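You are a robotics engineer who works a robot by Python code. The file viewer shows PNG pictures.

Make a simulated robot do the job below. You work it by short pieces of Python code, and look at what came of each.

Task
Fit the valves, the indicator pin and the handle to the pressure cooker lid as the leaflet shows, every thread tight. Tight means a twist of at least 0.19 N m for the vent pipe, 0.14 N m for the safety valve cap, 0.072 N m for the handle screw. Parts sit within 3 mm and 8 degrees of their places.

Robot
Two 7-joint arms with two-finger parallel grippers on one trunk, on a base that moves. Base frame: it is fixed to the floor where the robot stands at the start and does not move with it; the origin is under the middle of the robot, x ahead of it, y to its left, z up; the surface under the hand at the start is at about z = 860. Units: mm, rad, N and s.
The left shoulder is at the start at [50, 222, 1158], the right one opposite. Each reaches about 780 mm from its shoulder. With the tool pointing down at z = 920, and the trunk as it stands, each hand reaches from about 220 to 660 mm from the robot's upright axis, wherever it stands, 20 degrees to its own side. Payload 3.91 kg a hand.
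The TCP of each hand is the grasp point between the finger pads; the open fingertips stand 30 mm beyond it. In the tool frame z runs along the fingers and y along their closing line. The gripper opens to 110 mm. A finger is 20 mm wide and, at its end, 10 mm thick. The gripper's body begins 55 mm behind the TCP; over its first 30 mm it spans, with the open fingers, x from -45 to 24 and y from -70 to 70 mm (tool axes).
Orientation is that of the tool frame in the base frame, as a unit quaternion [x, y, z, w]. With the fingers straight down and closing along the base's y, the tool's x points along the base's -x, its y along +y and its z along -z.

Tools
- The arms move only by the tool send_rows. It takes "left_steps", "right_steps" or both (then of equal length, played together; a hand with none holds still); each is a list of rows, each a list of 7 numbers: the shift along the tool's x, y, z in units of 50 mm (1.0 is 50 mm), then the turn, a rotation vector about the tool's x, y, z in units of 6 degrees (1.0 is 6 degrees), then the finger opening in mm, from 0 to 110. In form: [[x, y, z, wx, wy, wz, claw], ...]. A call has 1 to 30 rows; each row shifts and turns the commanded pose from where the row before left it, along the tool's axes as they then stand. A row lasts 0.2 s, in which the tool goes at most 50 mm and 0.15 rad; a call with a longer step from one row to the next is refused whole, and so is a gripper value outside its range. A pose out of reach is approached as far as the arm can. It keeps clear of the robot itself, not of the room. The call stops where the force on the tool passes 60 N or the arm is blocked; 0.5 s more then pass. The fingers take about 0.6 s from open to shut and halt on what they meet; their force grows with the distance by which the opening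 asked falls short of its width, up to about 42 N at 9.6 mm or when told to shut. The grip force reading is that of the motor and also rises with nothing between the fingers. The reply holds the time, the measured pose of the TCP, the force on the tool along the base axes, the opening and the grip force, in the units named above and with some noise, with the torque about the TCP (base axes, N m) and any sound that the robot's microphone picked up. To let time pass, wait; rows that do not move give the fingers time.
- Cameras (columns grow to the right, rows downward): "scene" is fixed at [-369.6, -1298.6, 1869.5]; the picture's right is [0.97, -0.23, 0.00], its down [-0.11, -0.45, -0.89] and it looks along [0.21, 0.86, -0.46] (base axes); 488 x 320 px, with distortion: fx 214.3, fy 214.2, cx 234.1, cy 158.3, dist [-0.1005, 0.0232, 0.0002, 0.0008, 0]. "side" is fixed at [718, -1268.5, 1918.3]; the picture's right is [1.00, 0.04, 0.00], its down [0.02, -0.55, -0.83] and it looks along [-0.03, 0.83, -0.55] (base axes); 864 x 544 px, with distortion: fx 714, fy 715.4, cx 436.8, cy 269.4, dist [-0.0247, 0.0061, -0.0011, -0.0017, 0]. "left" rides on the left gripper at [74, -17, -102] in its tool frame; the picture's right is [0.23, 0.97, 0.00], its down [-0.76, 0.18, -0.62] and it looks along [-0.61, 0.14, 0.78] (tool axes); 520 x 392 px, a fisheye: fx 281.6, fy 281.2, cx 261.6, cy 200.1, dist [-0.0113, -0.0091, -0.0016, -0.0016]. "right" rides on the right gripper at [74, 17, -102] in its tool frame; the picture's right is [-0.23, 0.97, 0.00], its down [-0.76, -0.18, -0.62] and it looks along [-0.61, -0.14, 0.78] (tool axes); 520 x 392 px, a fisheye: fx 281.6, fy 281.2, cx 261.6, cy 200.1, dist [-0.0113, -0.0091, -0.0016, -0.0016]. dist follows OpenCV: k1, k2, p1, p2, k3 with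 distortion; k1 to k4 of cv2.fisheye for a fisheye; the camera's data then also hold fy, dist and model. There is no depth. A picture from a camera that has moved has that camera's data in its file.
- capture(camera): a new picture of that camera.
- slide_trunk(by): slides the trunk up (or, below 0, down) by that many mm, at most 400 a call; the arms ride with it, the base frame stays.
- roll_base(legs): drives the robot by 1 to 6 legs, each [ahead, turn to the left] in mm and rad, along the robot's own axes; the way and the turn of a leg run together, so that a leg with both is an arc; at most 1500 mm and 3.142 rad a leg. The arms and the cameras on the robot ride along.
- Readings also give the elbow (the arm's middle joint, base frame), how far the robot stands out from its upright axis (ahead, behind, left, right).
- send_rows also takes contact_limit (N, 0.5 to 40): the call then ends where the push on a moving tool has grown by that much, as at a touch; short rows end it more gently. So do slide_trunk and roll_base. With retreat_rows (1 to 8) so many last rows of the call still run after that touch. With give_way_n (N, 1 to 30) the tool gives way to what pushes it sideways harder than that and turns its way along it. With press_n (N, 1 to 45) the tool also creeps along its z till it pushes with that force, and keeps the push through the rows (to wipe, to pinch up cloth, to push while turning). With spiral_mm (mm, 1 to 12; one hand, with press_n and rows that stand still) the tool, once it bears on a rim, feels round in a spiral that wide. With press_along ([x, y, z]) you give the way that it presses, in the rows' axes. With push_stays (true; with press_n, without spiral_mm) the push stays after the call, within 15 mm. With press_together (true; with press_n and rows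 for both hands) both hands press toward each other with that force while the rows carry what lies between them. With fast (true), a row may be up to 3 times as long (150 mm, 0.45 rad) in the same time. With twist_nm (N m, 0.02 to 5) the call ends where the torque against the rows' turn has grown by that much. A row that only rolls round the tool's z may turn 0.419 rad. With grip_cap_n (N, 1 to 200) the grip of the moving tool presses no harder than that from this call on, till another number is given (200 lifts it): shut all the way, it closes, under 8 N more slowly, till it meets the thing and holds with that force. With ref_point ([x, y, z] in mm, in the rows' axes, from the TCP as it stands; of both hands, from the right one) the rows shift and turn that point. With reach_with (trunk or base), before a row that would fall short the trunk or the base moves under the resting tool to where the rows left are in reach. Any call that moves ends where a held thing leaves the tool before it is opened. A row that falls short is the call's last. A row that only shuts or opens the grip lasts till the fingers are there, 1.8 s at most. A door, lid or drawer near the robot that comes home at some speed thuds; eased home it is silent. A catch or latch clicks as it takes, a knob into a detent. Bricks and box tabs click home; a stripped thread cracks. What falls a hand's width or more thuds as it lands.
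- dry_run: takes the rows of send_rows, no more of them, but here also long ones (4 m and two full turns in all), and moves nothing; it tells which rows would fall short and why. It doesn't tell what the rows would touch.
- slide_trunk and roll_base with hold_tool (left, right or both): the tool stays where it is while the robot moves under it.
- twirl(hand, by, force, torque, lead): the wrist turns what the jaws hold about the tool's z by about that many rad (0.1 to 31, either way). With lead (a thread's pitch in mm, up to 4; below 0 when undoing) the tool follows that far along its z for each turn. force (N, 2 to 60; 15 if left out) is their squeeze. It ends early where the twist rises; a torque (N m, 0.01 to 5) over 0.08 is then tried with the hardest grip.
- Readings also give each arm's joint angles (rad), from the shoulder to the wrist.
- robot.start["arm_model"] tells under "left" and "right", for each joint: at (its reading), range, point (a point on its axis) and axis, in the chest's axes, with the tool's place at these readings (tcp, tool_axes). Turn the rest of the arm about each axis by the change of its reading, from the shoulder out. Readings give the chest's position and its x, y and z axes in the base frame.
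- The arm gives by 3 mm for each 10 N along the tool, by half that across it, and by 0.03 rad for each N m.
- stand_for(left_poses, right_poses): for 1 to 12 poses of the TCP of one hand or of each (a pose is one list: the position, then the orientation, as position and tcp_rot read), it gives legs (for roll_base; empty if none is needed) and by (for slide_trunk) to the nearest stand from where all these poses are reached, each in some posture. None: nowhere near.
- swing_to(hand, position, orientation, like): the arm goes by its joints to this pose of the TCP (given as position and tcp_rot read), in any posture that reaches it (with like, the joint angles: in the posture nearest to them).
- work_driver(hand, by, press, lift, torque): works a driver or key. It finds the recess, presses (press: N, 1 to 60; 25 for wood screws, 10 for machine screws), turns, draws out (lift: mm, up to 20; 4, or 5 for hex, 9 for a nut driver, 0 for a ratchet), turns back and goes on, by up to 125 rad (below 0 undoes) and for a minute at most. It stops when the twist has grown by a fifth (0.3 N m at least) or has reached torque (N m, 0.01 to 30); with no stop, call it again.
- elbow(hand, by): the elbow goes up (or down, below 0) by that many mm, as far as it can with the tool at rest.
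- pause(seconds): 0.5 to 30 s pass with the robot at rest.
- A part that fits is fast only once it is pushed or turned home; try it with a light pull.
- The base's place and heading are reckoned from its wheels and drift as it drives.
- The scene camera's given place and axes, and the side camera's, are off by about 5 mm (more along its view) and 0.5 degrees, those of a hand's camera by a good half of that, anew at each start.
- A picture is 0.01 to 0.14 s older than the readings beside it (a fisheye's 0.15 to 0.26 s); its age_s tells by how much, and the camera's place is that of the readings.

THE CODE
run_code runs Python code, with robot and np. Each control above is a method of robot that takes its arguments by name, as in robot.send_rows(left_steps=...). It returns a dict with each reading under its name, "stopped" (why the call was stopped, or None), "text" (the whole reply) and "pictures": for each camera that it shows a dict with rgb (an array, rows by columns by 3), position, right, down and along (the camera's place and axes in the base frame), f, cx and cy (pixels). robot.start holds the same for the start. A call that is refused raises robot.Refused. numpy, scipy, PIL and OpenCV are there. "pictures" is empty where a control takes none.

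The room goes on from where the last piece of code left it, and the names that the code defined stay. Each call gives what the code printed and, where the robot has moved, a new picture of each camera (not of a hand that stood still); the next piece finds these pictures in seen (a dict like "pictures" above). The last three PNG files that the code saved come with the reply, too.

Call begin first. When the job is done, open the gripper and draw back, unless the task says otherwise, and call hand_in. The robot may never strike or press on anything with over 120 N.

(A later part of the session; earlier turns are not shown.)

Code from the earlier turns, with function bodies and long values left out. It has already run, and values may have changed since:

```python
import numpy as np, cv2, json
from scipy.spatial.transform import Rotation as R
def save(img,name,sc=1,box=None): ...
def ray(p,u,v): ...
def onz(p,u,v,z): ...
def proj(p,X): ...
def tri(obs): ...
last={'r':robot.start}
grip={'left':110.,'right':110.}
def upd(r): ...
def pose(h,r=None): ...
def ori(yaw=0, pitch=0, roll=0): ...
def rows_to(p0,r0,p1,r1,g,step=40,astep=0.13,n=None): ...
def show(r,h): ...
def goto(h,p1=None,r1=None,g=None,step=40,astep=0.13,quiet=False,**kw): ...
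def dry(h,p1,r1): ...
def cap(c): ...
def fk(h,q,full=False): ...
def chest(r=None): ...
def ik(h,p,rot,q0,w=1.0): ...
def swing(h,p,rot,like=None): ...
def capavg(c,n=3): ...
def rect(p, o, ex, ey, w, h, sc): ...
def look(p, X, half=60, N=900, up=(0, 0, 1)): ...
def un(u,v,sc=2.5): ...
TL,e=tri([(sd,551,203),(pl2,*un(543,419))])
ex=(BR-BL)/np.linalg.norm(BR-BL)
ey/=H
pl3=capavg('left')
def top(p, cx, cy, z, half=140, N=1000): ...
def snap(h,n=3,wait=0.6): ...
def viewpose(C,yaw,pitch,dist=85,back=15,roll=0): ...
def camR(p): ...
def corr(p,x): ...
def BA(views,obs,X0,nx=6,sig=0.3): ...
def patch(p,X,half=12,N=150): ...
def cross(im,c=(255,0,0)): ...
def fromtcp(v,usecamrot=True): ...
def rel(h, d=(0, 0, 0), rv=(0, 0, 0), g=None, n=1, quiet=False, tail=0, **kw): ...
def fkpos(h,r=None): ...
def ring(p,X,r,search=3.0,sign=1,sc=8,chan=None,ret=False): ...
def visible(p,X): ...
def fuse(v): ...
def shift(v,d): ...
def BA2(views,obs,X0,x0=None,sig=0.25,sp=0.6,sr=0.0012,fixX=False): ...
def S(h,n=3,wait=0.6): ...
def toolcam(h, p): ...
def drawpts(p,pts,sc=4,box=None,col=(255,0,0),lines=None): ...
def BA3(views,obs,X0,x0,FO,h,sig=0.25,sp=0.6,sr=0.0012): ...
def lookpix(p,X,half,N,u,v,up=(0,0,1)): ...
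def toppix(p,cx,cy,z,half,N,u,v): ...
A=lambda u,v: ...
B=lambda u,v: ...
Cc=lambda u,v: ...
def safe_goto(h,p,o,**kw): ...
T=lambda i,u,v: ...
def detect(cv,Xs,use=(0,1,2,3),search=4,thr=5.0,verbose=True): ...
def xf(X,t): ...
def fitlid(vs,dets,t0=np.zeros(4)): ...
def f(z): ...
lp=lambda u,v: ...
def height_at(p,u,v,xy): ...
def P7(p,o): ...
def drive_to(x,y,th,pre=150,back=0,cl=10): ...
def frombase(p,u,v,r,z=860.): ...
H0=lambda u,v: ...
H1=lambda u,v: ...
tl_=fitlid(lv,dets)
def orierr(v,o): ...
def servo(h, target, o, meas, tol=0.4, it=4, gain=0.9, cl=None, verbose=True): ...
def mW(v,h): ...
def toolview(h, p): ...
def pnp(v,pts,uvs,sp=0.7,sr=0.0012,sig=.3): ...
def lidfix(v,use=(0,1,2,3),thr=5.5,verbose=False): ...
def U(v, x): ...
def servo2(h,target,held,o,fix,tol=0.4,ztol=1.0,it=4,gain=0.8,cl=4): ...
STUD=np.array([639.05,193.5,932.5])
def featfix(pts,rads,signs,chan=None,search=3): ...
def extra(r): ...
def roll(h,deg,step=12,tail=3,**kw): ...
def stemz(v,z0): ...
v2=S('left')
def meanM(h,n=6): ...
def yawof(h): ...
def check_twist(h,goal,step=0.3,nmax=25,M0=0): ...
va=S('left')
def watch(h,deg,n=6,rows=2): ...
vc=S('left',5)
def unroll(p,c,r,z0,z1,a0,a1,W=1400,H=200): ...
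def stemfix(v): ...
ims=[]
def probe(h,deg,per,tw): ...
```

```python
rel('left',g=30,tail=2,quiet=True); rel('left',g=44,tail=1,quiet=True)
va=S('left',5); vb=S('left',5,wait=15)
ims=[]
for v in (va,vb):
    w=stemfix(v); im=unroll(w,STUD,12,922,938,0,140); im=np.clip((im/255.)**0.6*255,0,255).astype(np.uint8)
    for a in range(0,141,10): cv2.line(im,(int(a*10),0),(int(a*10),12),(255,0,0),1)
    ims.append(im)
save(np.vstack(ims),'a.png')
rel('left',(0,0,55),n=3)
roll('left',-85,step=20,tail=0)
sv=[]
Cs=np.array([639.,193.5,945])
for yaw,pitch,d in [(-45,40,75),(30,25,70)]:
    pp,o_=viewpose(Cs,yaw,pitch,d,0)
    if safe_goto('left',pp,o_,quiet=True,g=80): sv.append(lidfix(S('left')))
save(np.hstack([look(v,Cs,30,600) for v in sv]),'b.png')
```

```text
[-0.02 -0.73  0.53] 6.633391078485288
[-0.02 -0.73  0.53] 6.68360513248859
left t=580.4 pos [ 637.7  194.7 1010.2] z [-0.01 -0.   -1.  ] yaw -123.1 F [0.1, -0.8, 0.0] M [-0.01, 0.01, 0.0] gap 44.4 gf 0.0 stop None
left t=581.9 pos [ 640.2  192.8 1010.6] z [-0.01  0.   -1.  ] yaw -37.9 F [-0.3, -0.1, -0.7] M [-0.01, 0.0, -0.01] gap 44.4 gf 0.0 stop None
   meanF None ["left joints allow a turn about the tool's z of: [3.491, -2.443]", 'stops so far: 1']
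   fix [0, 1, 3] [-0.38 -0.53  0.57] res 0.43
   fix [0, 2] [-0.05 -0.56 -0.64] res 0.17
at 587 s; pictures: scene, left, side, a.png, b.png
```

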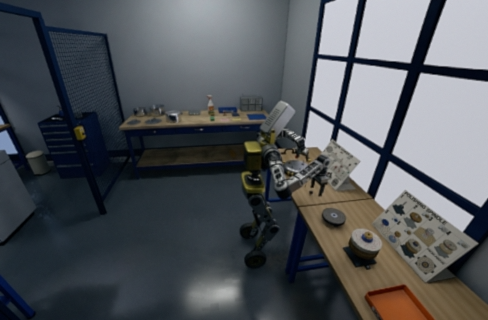

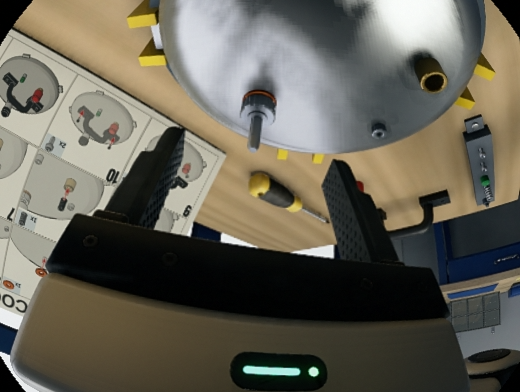

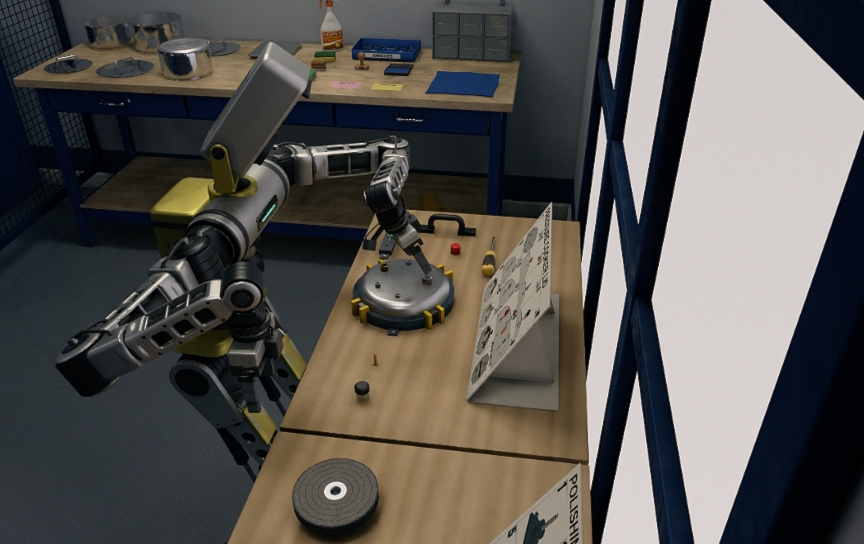

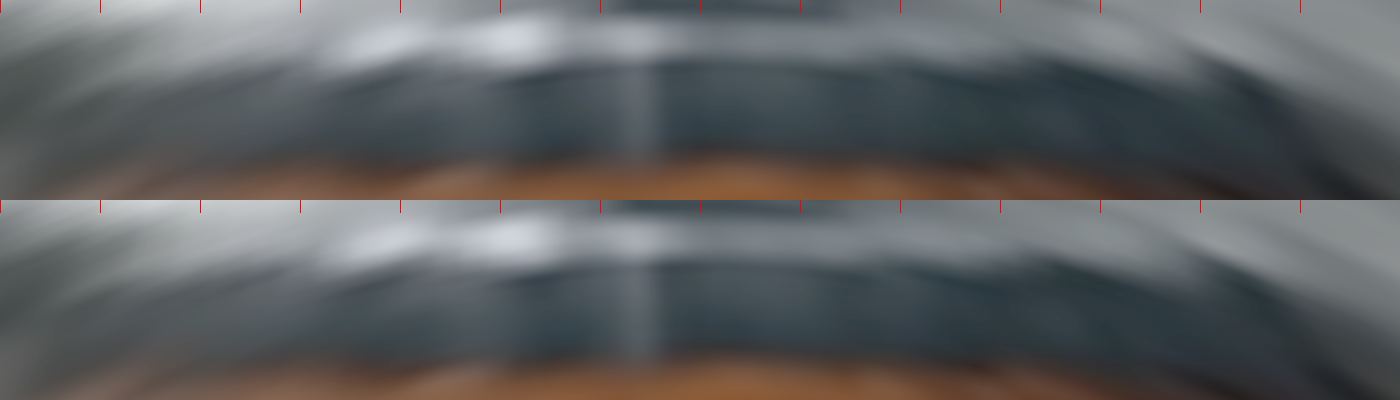

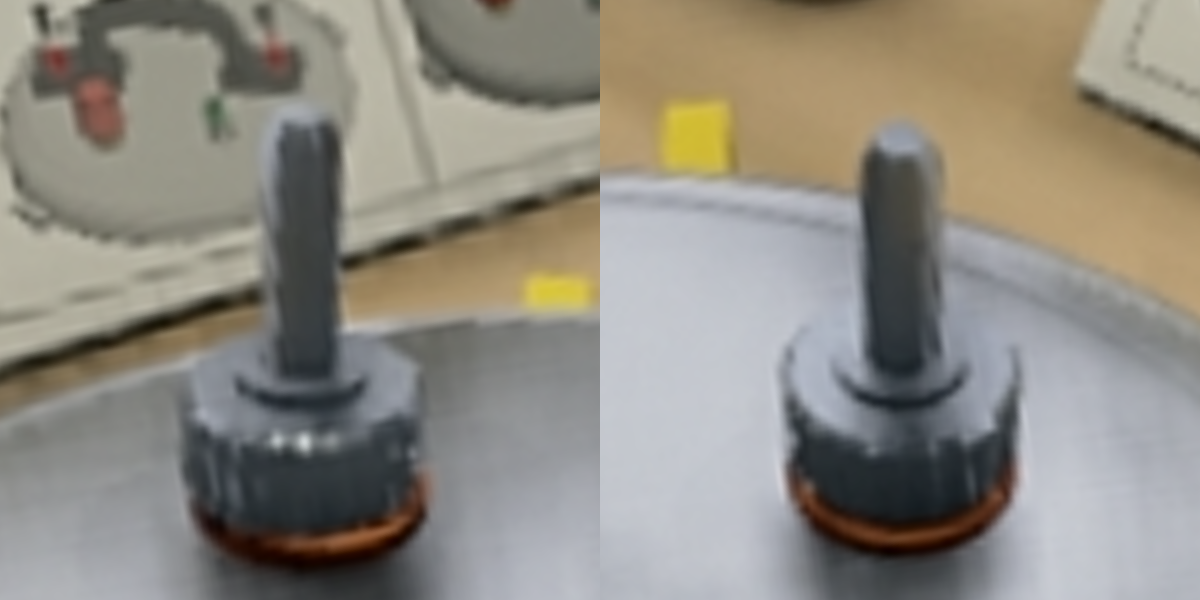

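```python
STEM,e=tri([lookpix(sv[0],Cs,30,600,302,113),lookpix(sv[1],Cs,30,600,300,137)]); print(STEM,e)
goto('left',[580,60,1040],ori(-30,0),quiet=True)
Wt=xf(np.array([[515,-160,894.]]),tl_)[0]; print(Wt); qv=[]
for yaw,pitch,d in [(-35,25,75),(-95,15,75),(-55,0,70)]:
    pp,o_=viewpose(Wt,yaw,pitch,d,0)
    if safe_goto('left',pp,o_,g=70): qv.append(S('left'))
save(np.vstack([np.hstack([cross(top(v,*Wt,30,500)) for v in qv]),np.hstack([look(v,Wt-[0,0,15],30,500) for v in qv])]),'a.png')
```

```text
[638.88 193.38 965.14] [0.13, 0.13]
[ 524.75 -154.83  893.77]
left t=591.3 pos [ 499.2 -136.2  961. ] z [ 0.35 -0.24 -0.91] yaw -35.0 F [-0.4, 0.4, -0.5] M [-0.02, 0.01, 0.0] gap 70.1 gf 0.1 stop None
left t=594.1 pos [ 526.2 -136.5  967.9] z [-0.03 -0.26 -0.96] yaw -95.4 F [-0.5, -0.2, -0.1] M [0.01, -0.01, -0.03] gap 70.1 gf 0.1 stop None
NOT REACHED left hand would fall short: row 4 (row 4: joint 2 at its end (1 is at the shoulder); short by 2.0 mm and 0.07 rad; no clear posture reaches the last pose from here; it does with the tool turned by [-0.157, 0.209, 0.0] rad about the base axes; with reach_with the robot looks for a place from which the rows are in reach)
at 595 s; pictures: scene, left, side, a.png
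```

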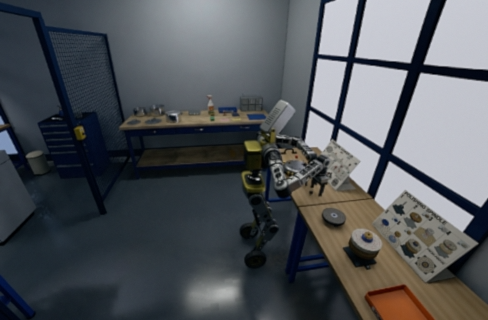

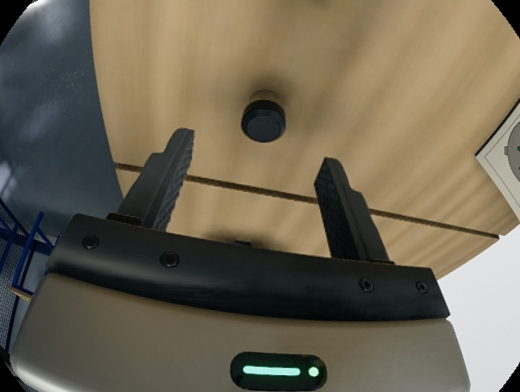

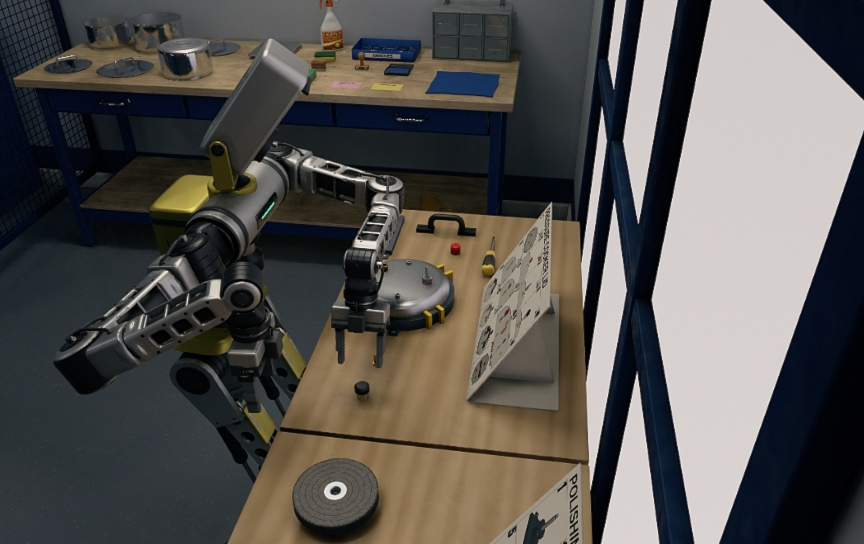

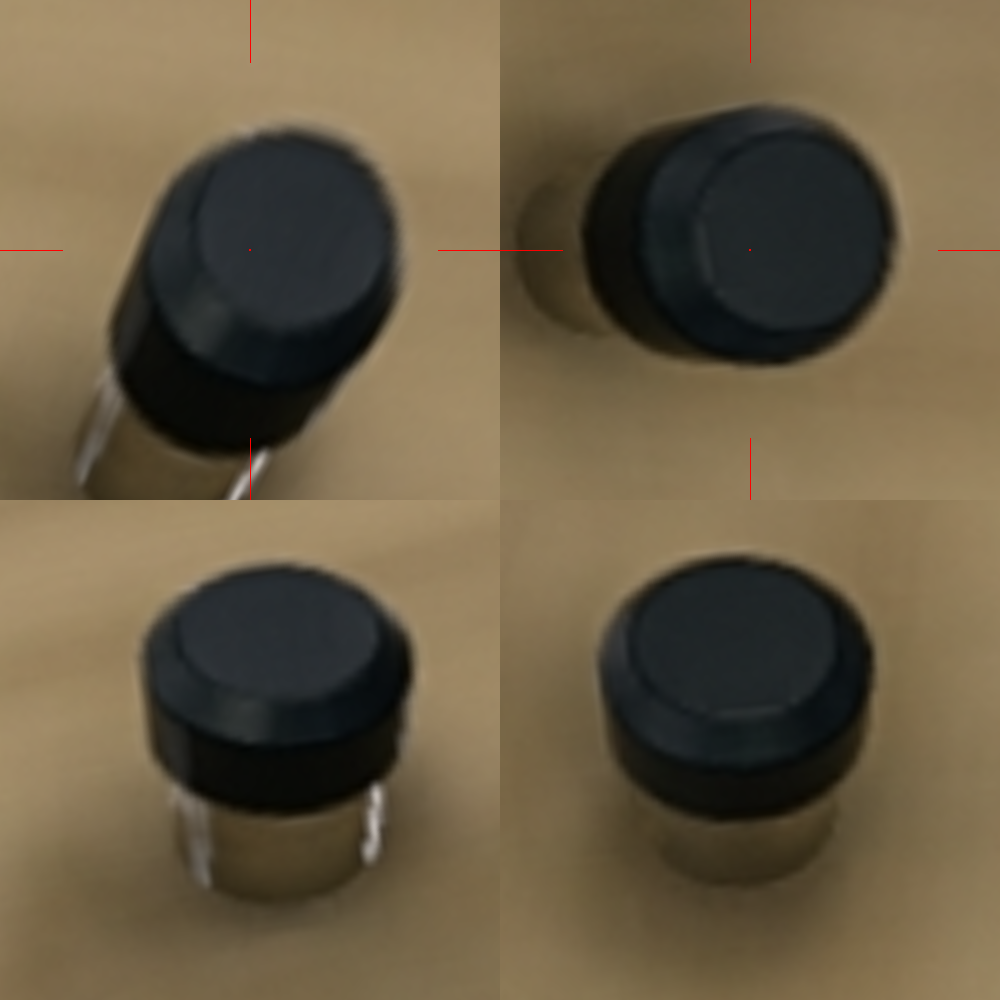

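```python
WT,e=tri([toppix(qv[0],*Wt,30,500,296,233),toppix(qv[1],*Wt,30,500,292,232)]); print(WT,e)
a=frombase(*lookpix(qv[0],Wt-[0,0,15],30,500,280,402),12.5); b=frombase(*lookpix(qv[1],Wt-[0,0,15],30,500,237,385),12.5); print(a,b)
# black band's lower and upper near edges
for v,u,vs in [(qv[0],278,(315,246)),(qv[1],237,(321,271))]:
    d=WT-v['position']; d[2]=0; d/=np.linalg.norm(d)
    print([height_at(*lookpix(v,Wt-[0,0,15],30,500,u,w),WT-15*d)[2] for w in vs])
o=ori(-70,20); G=np.array([WT[0],WT[1],887.])
dry('left',G-o.apply([0,0,22]),o)
```

```text
[ 526.91 -160.41  893.45] [0.17, 0.17]
[ 526.66 -160.62  860.  ] [ 526.78 -159.58  860.  ]
[np.float64(878.4136055567692), np.float64(889.6558606016488)]
[np.float64(877.3540324118799), np.float64(887.6701778023075)]
every row is in reach
at 595 s; pictures: scene, side
```

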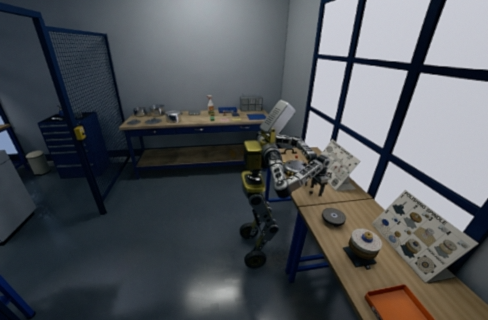

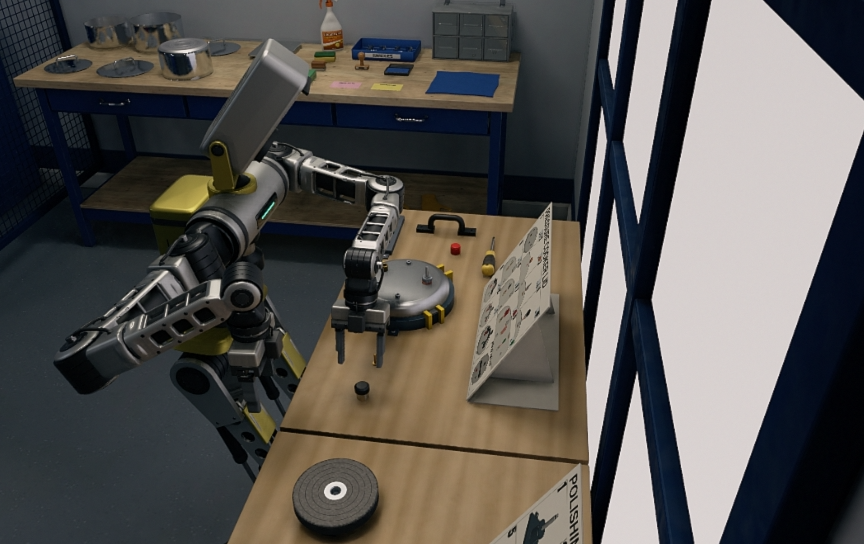

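```python
G=np.array([WT[0],WT[1],883.5]); pg=G-o.apply([0,0,20])
goto('left',pg-o.apply([0,0,30]),o,g=50,quiet=True)
goto('left',pg,o,step=8,contact_limit=4)
def topedge(v,X):  # far half of the weight's outline is not used; ring on the top face's rim
    return ring(v,X,11.2,sign=-1,search=4)
v=S('left'); Y,sc=topedge(v,WT); print(Y-WT,sc,v['T']-pg)
save(cross(top(v,*WT,30,600)),'a.png')
```

```text
left t=597.6 pos [ 524.2 -156.3  902.8] z [ 0.12 -0.32 -0.94] yaw -70.1 F [-0.2, 0.3, 0.0] M [0.03, -0.02, 0.02] gap 50.5 gf 0.0 stop None
[ 0.17 -0.91  0.  ] 2.8504365959286893 [-0.6  -0.97  1.06]
at 598 s; pictures: scene, left, side, a.png
```

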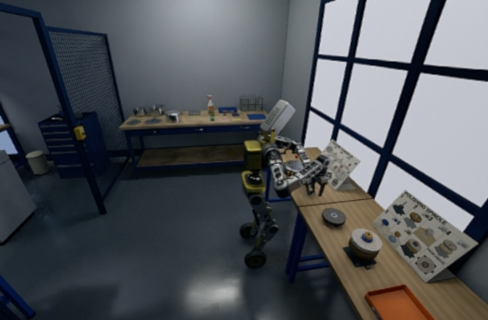

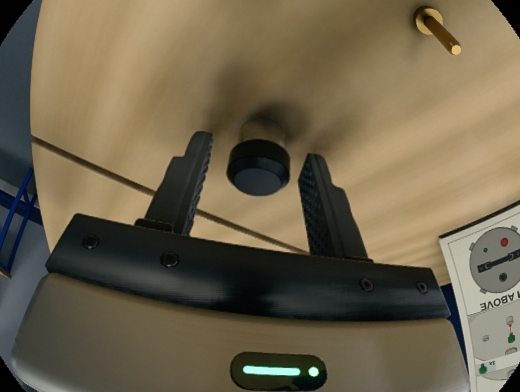

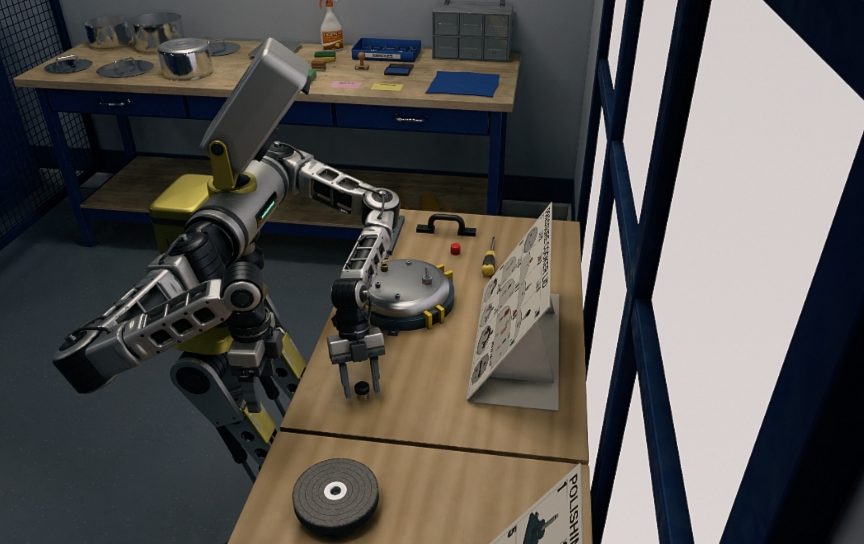

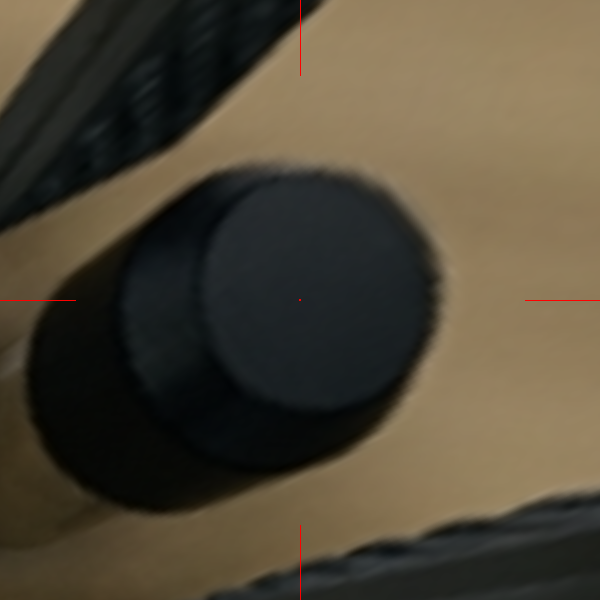

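```python
rel('left',g=35,tail=2,quiet=True)
rel('left',g=0,tail=5,grip_cap_n=25)
v0=S('left')
rel('left',(0,0,40),n=3,quiet=True)
goto('left',[545,-60,1030],o)
v=S('left')
def level(v):
    # picture re-expressed about the TCP, in base-parallel axes turned so that +X is the hand's heading
    a=-v['Rt'].apply([1,0,0]); Rz=R.from_euler('z',-np.arctan2(a[1],a[0])); q=dict(v)
    q['position']=Rz.apply(v['position']-v['T'])
    for k in ['right','down','along']: q[k]=Rz.apply(v[k])
    q['Rz']=Rz; return q
print(v0['T'],level(v0)['Rz'].apply(WT-v0['T']))
zt=WT[2]-v0['T'][2]
save(np.vstack([np.hstack([cross(top(level(w),7,0,zt,25,500)) for w in (v0,v)]),np.hstack([cross(top(level(w),7,0,860-v0['T'][2],25,500)) for w in (v0,v)])]),'a.png')
```

```text
left t=600.7 pos [ 524.6 -155.9  902.3] z [ 0.12 -0.32 -0.94] yaw -69.9 F [-0.8, -0.2, 0.4] M [0.02, 0.0, -0.03] gap 31.0 gf 23.7 stop None
left t=603.7 pos [ 547.2  -62.  1028.2] z [ 0.12 -0.32 -0.94] yaw -70.3 F [0.3, 0.1, -0.9] M [0.0, 0.02, -0.01] gap 31.0 gf 23.7 stop None
[ 524.18 -154.94  903.26] [ 6.07  0.68 -9.81]
at 604 s; pictures: scene, left, side, a.png
```

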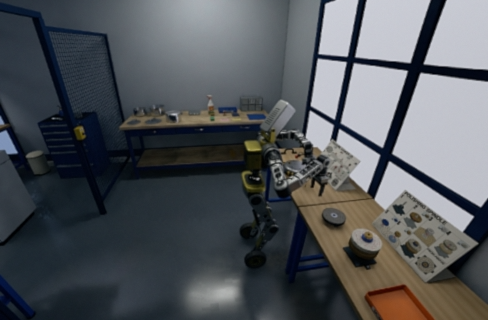

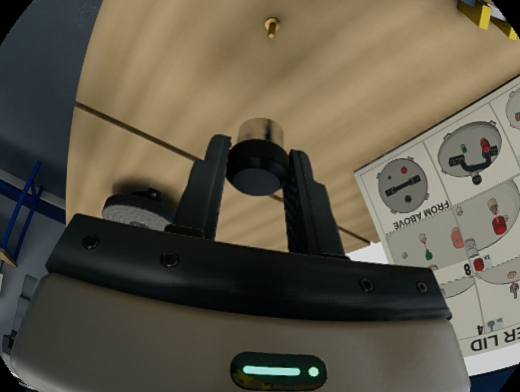

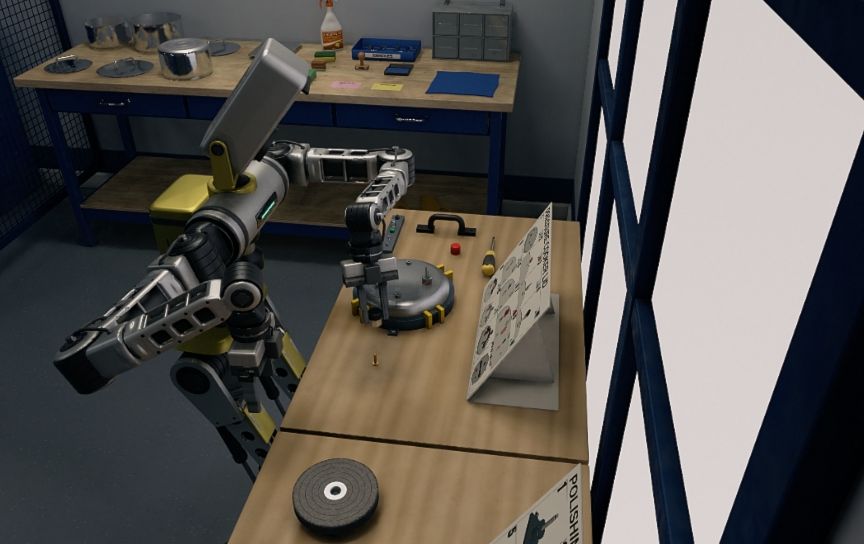

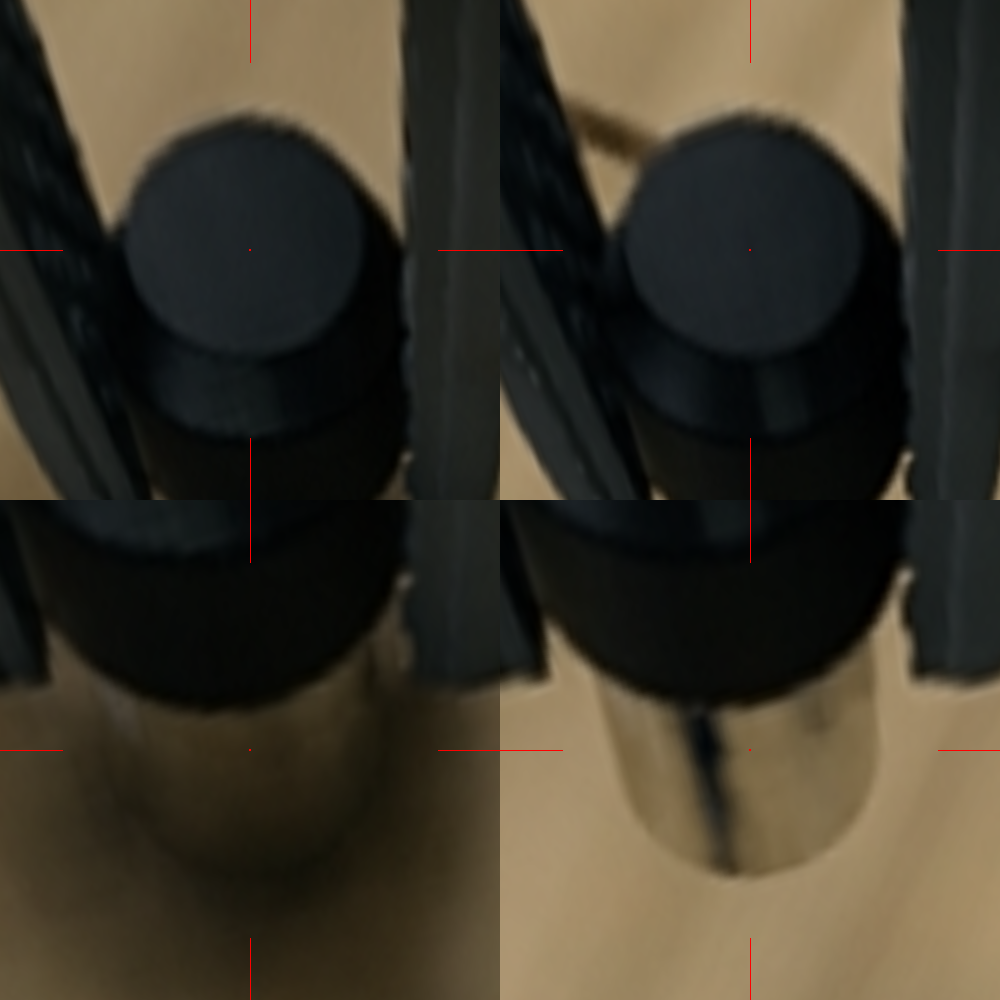

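```python
def held_from_level(v,x): return v['Rt'].inv().apply(level(v)['Rz'].inv().apply(x))*[-1,1,-1]
held=held_from_level(v,[7.2,0,-43.3]); print(held)
STEM=np.array([638.95,193.45,965.])
o=ori(-30,20)
safe_goto('left',STEM+[0,0,75]-o.apply(held*[-1,1,-1])-[0,0,43],o)
v,e=servo2('left',STEM+[0,0,12],held,o,lidfix,it=1)
v,e=servo2('left',STEM+[0,0,2.5],held,o,lidfix,it=4,tol=.5)
rel('left',(0,0,-10),n=8,contact_limit=3)
v2=lidfix(S('left')); print(STEM-(v2['T']+U(v2,held)),last['r']['left_mean force'])
save(np.hstack([look(v,STEM,35,600),look(v2,STEM,35,600)]),'a.png')
```

```text
[ -8.19  -0.16 -43.12]
left t=606.1 pos [ 630.1  199.9 1043.1] z [ 0.29 -0.17 -0.94] yaw -29.9 F [-0.3, -0.2, -0.9] M [0.02, -0.01, 0.02] gap 31.0 gf 23.9 stop None
   fix [1] [0.29 0.08 0.01] res 0.03
  err [  2.85  -2.53 -23.51] ori [-0.2  -0.2  -0.12] F [-0.11, 0.07, -0.68]
   fix [1] [ 0.27 -0.78  0.55] res 0.08
  err [-0.37 -0.91  0.72] ori [-0.2  -0.16 -0.17] F [0.23, 0.25, -0.71]
   fix [1] [ 0.14 -0.81  0.52] res 0.07
  err [-0.35 -0.95 -8.81] ori [-0.21 -0.15 -0.18] F [0.55, 0.12, -0.76]
   fix [1] [ 0.26 -0.53  0.43] res 0.07
  err [-1.35  1.14  0.46] ori [ 0.27 -0.27  0.42] F [0.09, 0.35, -0.73]
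   fix [1] [-0.31  0.17 -0.2 ] res 0.05
  err [0.04 0.77 1.36] ori [-0.06  0.25 -0.11] F [-0.26, -0.16, -0.67]
   fix [1] [ 0.3   0.77 -0.39] res 0.09
  err [ 0.04 -0.11 -1.19] ori [-0.09  0.34 -0.12] F [-0.02, -0.04, -0.81]
   fix [1] [ 0.04 -0.26  0.2 ] res 0.03
  err [-0.22  0.14  0.57] ori [-0.07  0.25 -0.08] F [0.17, -0.02, -1.17]
left t=616.2 pos [634.2 196.1 999.2] z [ 0.29 -0.17 -0.94] yaw -29.9 F [-0.1, 0.4, -0.4] M [0.04, -0.02, 0.02] gap 31.0 gf 23.9 stop None
   fix [1] [-0.43 -0.03 -0.08] res 0.04
[-1.22  0.32  8.38] [0.38, -0.02, -0.82]
at 617 s; pictures: scene, left, side, a.png
```

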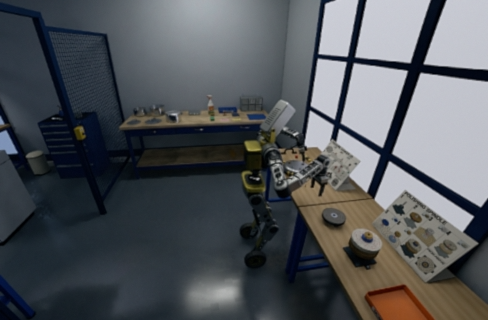

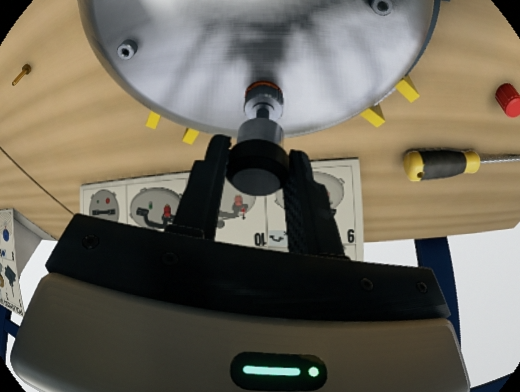

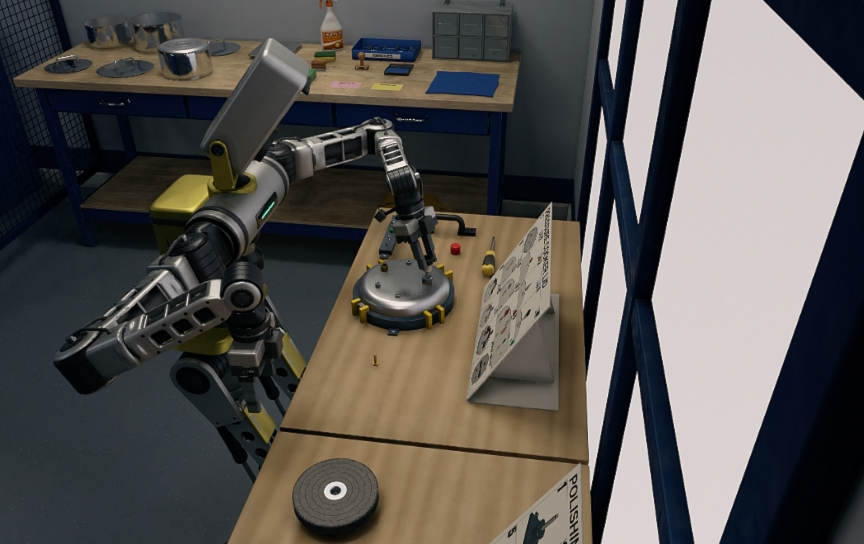

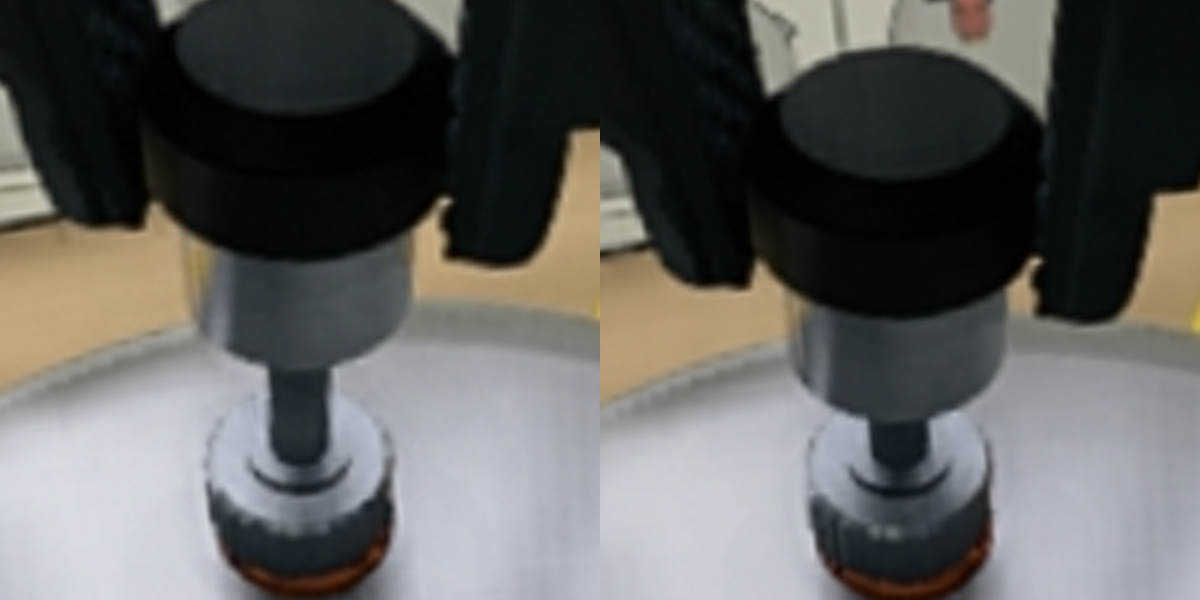

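```python
r=rel('left',(-0.5,0.1,-24),n=14,contact_limit=4); print(extra(r))
v2=lidfix(S('left')); print(STEM-(v2['T']+U(v2,held)),last['r']['left_mean force'])
save(look(v2,STEM,35,600),'a.png')
```

```text
left t=619.3 pos [633.8 196.6 987.3] z [ 0.29 -0.17 -0.94] yaw -29.9 F [0.7, -0.2, 0.8] M [-0.01, -0.03, 0.01] gap 31.0 gf 23.4 stop stopped in row 10 (left hand): the force on the tool changed by as much as was asked; the commanded pose now lies on the row's line, as far along as the tool got
["left joints allow a turn about the tool's z of: [3.84, -2.269]", 'stops so far: 1', "stopped in row 10 (left hand): the force on the tool changed by as much as was asked; the commanded pose now lies on the row's line, as far along as the tool got"]
   fix [0, 1] [ 0.06 -0.6   0.16] res 0.04
[-0.87  0.63 20.34] [1.61, -0.14, -0.2]
at 620 s; pictures: scene, left, side, a.png
```

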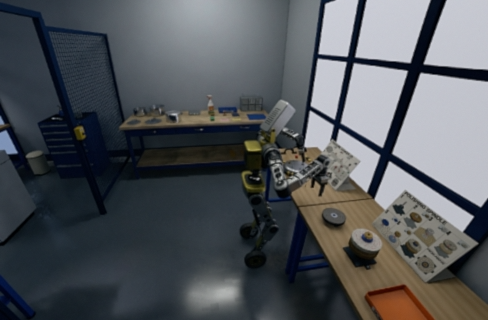

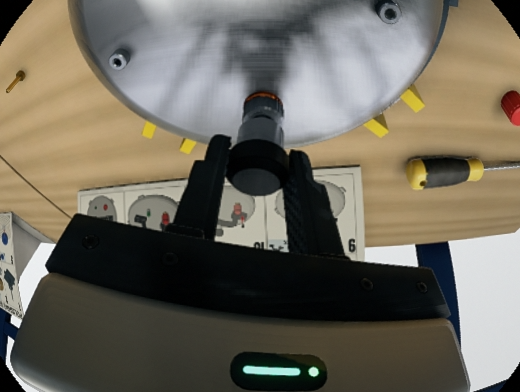

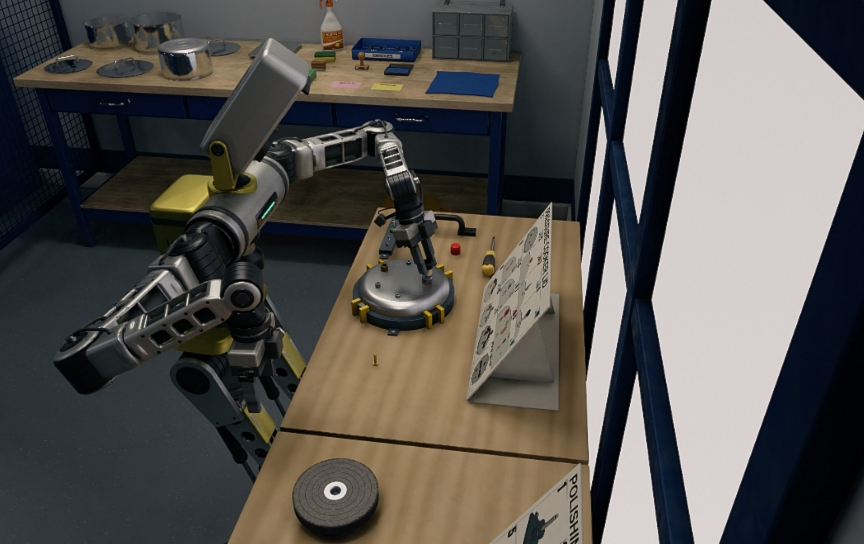

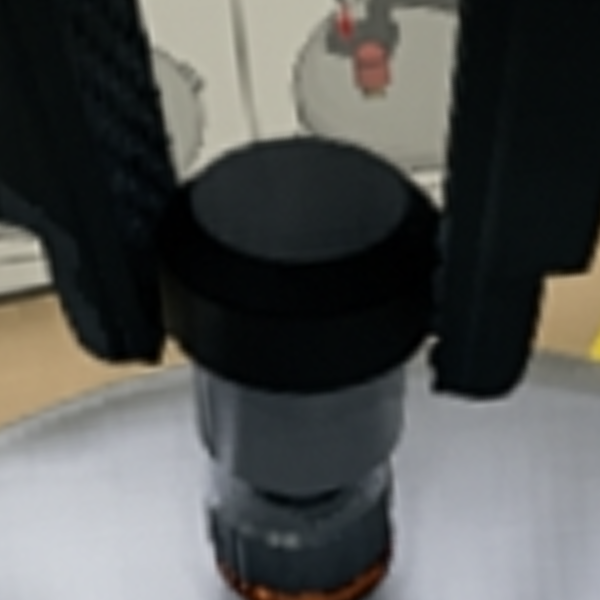

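```python
def press(h,N,rows=6,dirb=(0,0,-1),**kw):
    d=pose(h)[1].inv().apply(dirb)
    r=upd(robot.send_rows(**{h+'_steps':[[0,0,0,0,0,0,grip[h]]]*rows},press_n=N,press_along=[float(a) for a in d],**kw)); show(r,h); print('   meanF',r.get(h+'_mean force'),[x for x in extra(r) if 'stops so' not in x and 'joints' not in x]); return r
rel('left',(0.4,0,0),quiet=True)
press('left',6); press('left',12,8)
v2=lidfix(S('left')); print(STEM-(v2['T']+U(v2,held)),last['r']['left_mean force'])
save(np.hstack([look(v2,STEM,35,600),rect(pl3,TL+ey*115+ex*75,ex,ey,45,45,600/45)[:600,:600]]),'a.png')
```

```text
left t=621.7 pos [633.8 197.  987.2] z [ 0.3  -0.17 -0.94] yaw -29.9 F [-0.1, 0.4, 3.7] M [0.0, -0.01, -0.05] gap 31.0 gf 23.5 stop None
   meanF [1.12, 0.26, 5.36] []
left t=623.5 pos [633.6 196.9 987.1] z [ 0.3  -0.17 -0.94] yaw -29.8 F [-0.2, 0.9, 11.7] M [-0.03, -0.07, 0.04] gap 31.0 gf 24.2 stop None
   meanF [0.77, 0.82, 10.39] []
   fix [0, 1] [-0.11 -0.88 -0.16] res 0.06
[-1.17  0.48 20.41] [0.64, 0.65, 11.19]
at 624 s; pictures: scene, side, a.png
```

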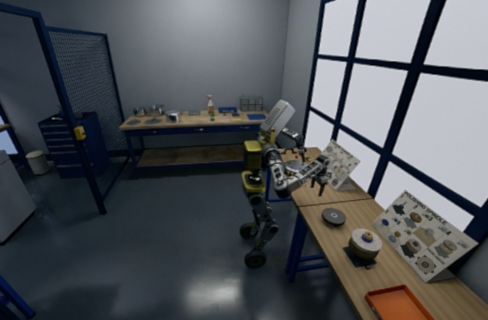

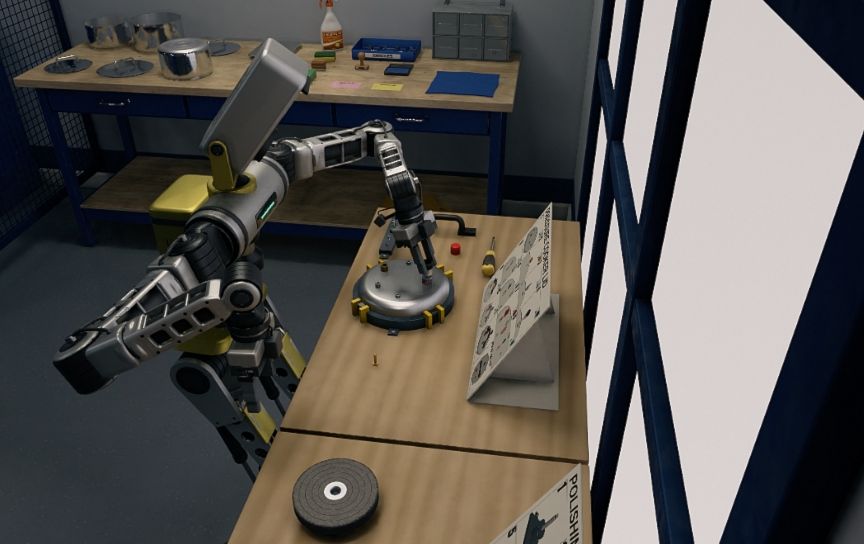

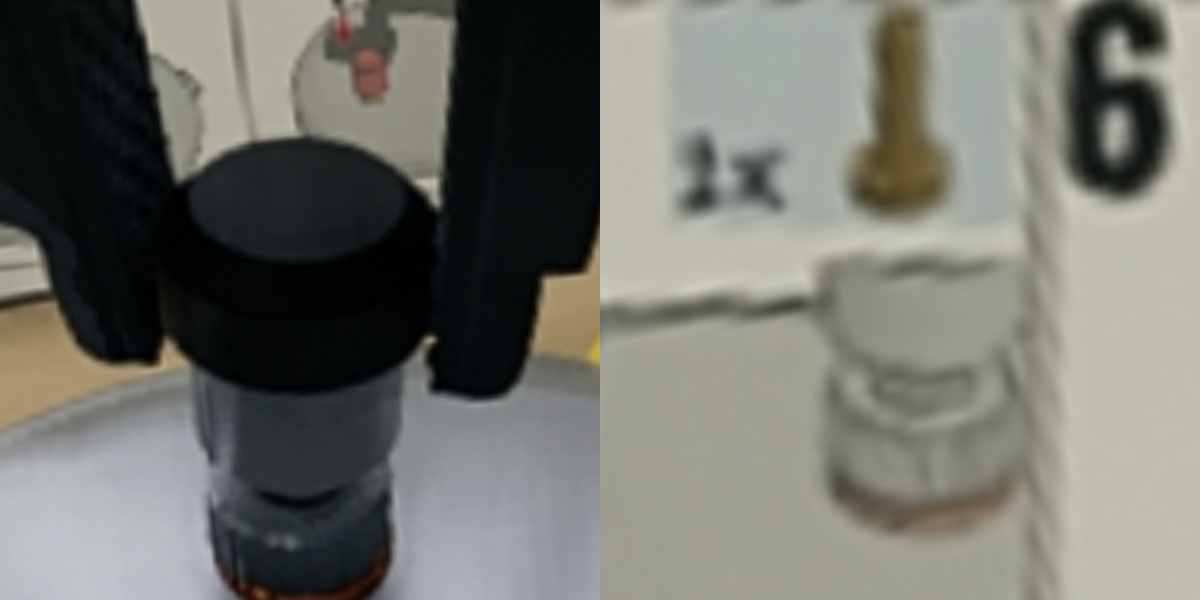

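```python
rel('left',(0,0,3),n=2,quiet=True); upd(robot.pause(seconds=.5)); print(last['r']['left_mean force'])
rel('left',g=38,tail=2,quiet=True); rel('left',g=60,tail=1,quiet=True)
rel('left',(-10,5,50),n=3,quiet=True)
Cs=np.array([639.,193.5,945]); sv=[]
for yaw,pitch,d in [(-20,30,75)]:
    pp,o_=viewpose(Cs,yaw,pitch,d,0)
    if safe_goto('left',pp,o_,quiet=True,g=100): sv.append(lidfix(S('left')))
goto('left',[660,200,1080],ori(-6,30),quiet=True)
# close to leaflet panel 5/6
LFo=xf(TL[None],tl_)[0]; exn=R.from_euler('z',tl_[3]).apply(ex); eyn=R.from_euler('z',tl_[3]).apply(ey)
Q=LFo+exn*150+eyn*150; print(Q)
o_=ori(-6,45); pp=Q-o_.apply([0,0,75])+o_.apply([1,0,0])*-10
safe_goto('left',pp,o_)
lf=S('left',5)
save(np.hstack([look(sv[0],Cs,30,700),rect(lf,LFo+exn*170+eyn*115,exn,eyn,50,50,14)]),'a.png')
save(rect(lf,LFo+exn*0+eyn*90,exn,eyn,320,120,4.8),'b.png')
```

```text
[1.85, -1.46, 5.42]
   fix [0, 1] [-0.41 -0.66 -0.16] res 0.07
[842.58  97.12 991.43]
left t=632.6 pos [ 795.4   97.5 1052.7] z [ 0.71 -0.07 -0.7 ] yaw -6.6 F [0.6, -0.1, -0.7] M [0.02, 0.0, -0.01] gap 99.6 gf 0.1 stop None
at 633 s; pictures: scene, left, side, a.png, b.png
```

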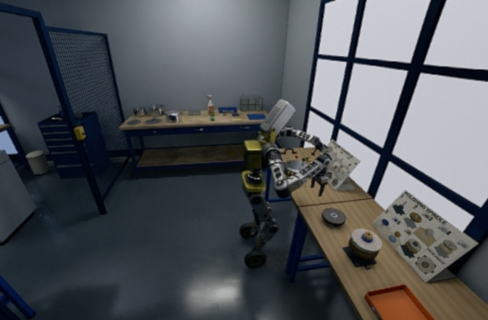

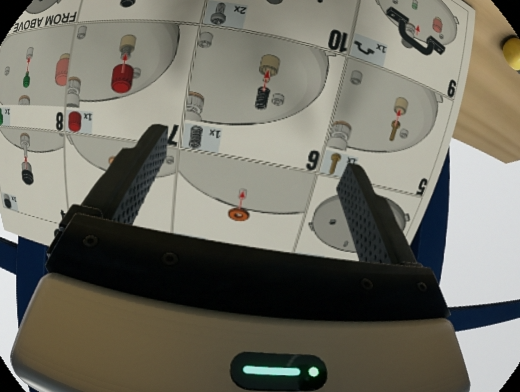

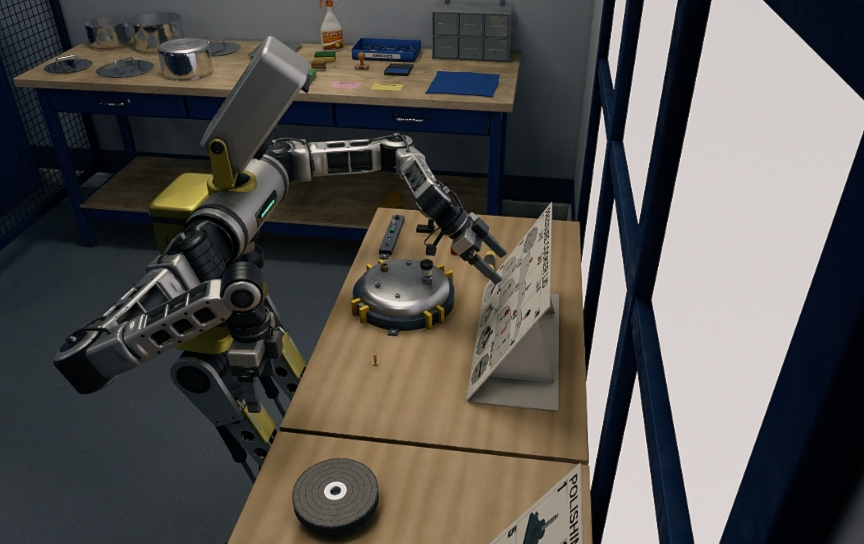

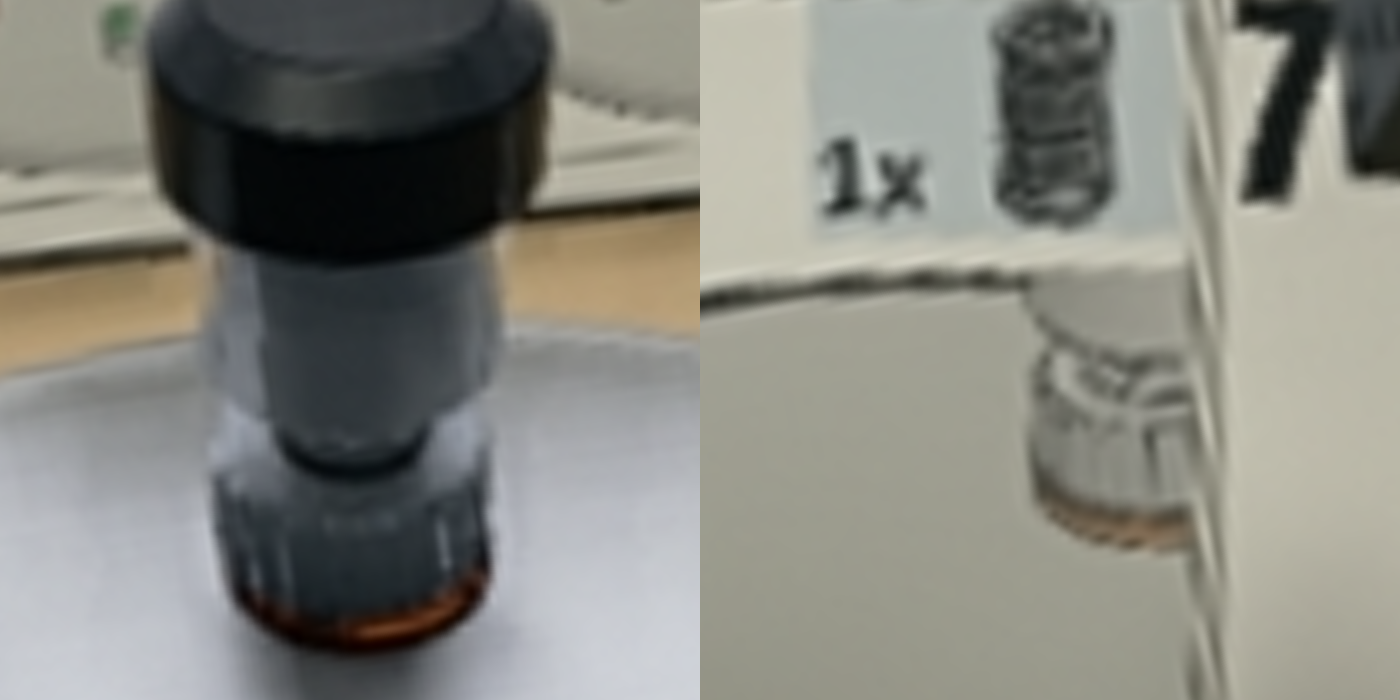

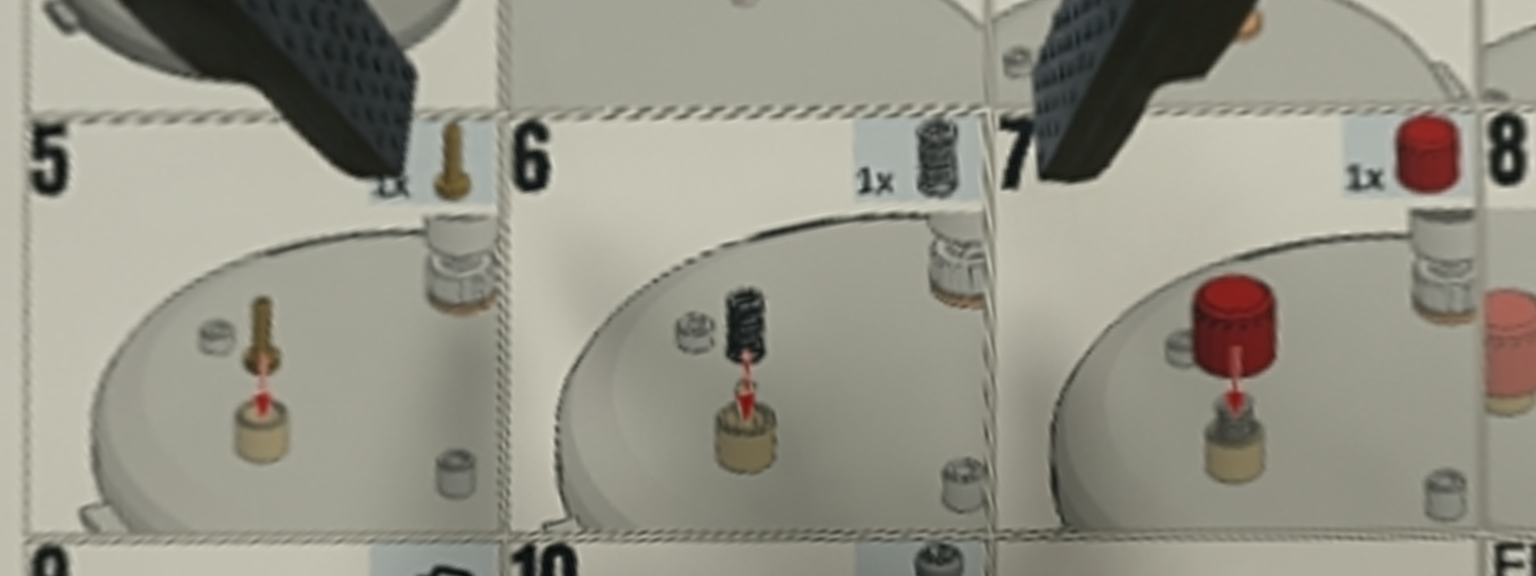

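```python
goto('left',[700,100,1090],ori(-6,30),quiet=True)
goto('left',[580,0,1050],ori(-40,10),quiet=True)
Pl=np.array([538,-57,875.]); qv=[]
for yaw,pitch,d in [(-20,25,75),(-100,20,75),(-50,0,70)]:
    pp,o_=viewpose(Pl,yaw,pitch,d,0)
    if safe_goto('left',pp,o_,g=50): qv.append(S('left'))
save(np.hstack([look(v,Pl,20,500) for v in qv]),'a.png')
```

```text
left t=637.2 pos [507.1 -46.3 945.4] z [ 0.4  -0.15 -0.9 ] yaw -20.1 F [0.4, 0.4, -0.4] M [0.0, 0.01, -0.05] gap 63.6 gf 0.1 stop None
left t=640.4 pos [543.3 -31.1 942.9] z [-0.07 -0.34 -0.94] yaw -100.0 F [-0.2, -0.5, -0.2] M [0.02, 0.0, 0.02] gap 49.8 gf 0.1 stop None
left t=643.0 pos [538.4 -57.7 947.3] z [ 0.    0.01 -1.  ] yaw -50.1 F [0.9, 0.2, 0.0] M [-0.01, -0.03, -0.01] gap 49.8 gf 0.1 stop None
at 644 s; pictures: scene, left, side, a.png
```

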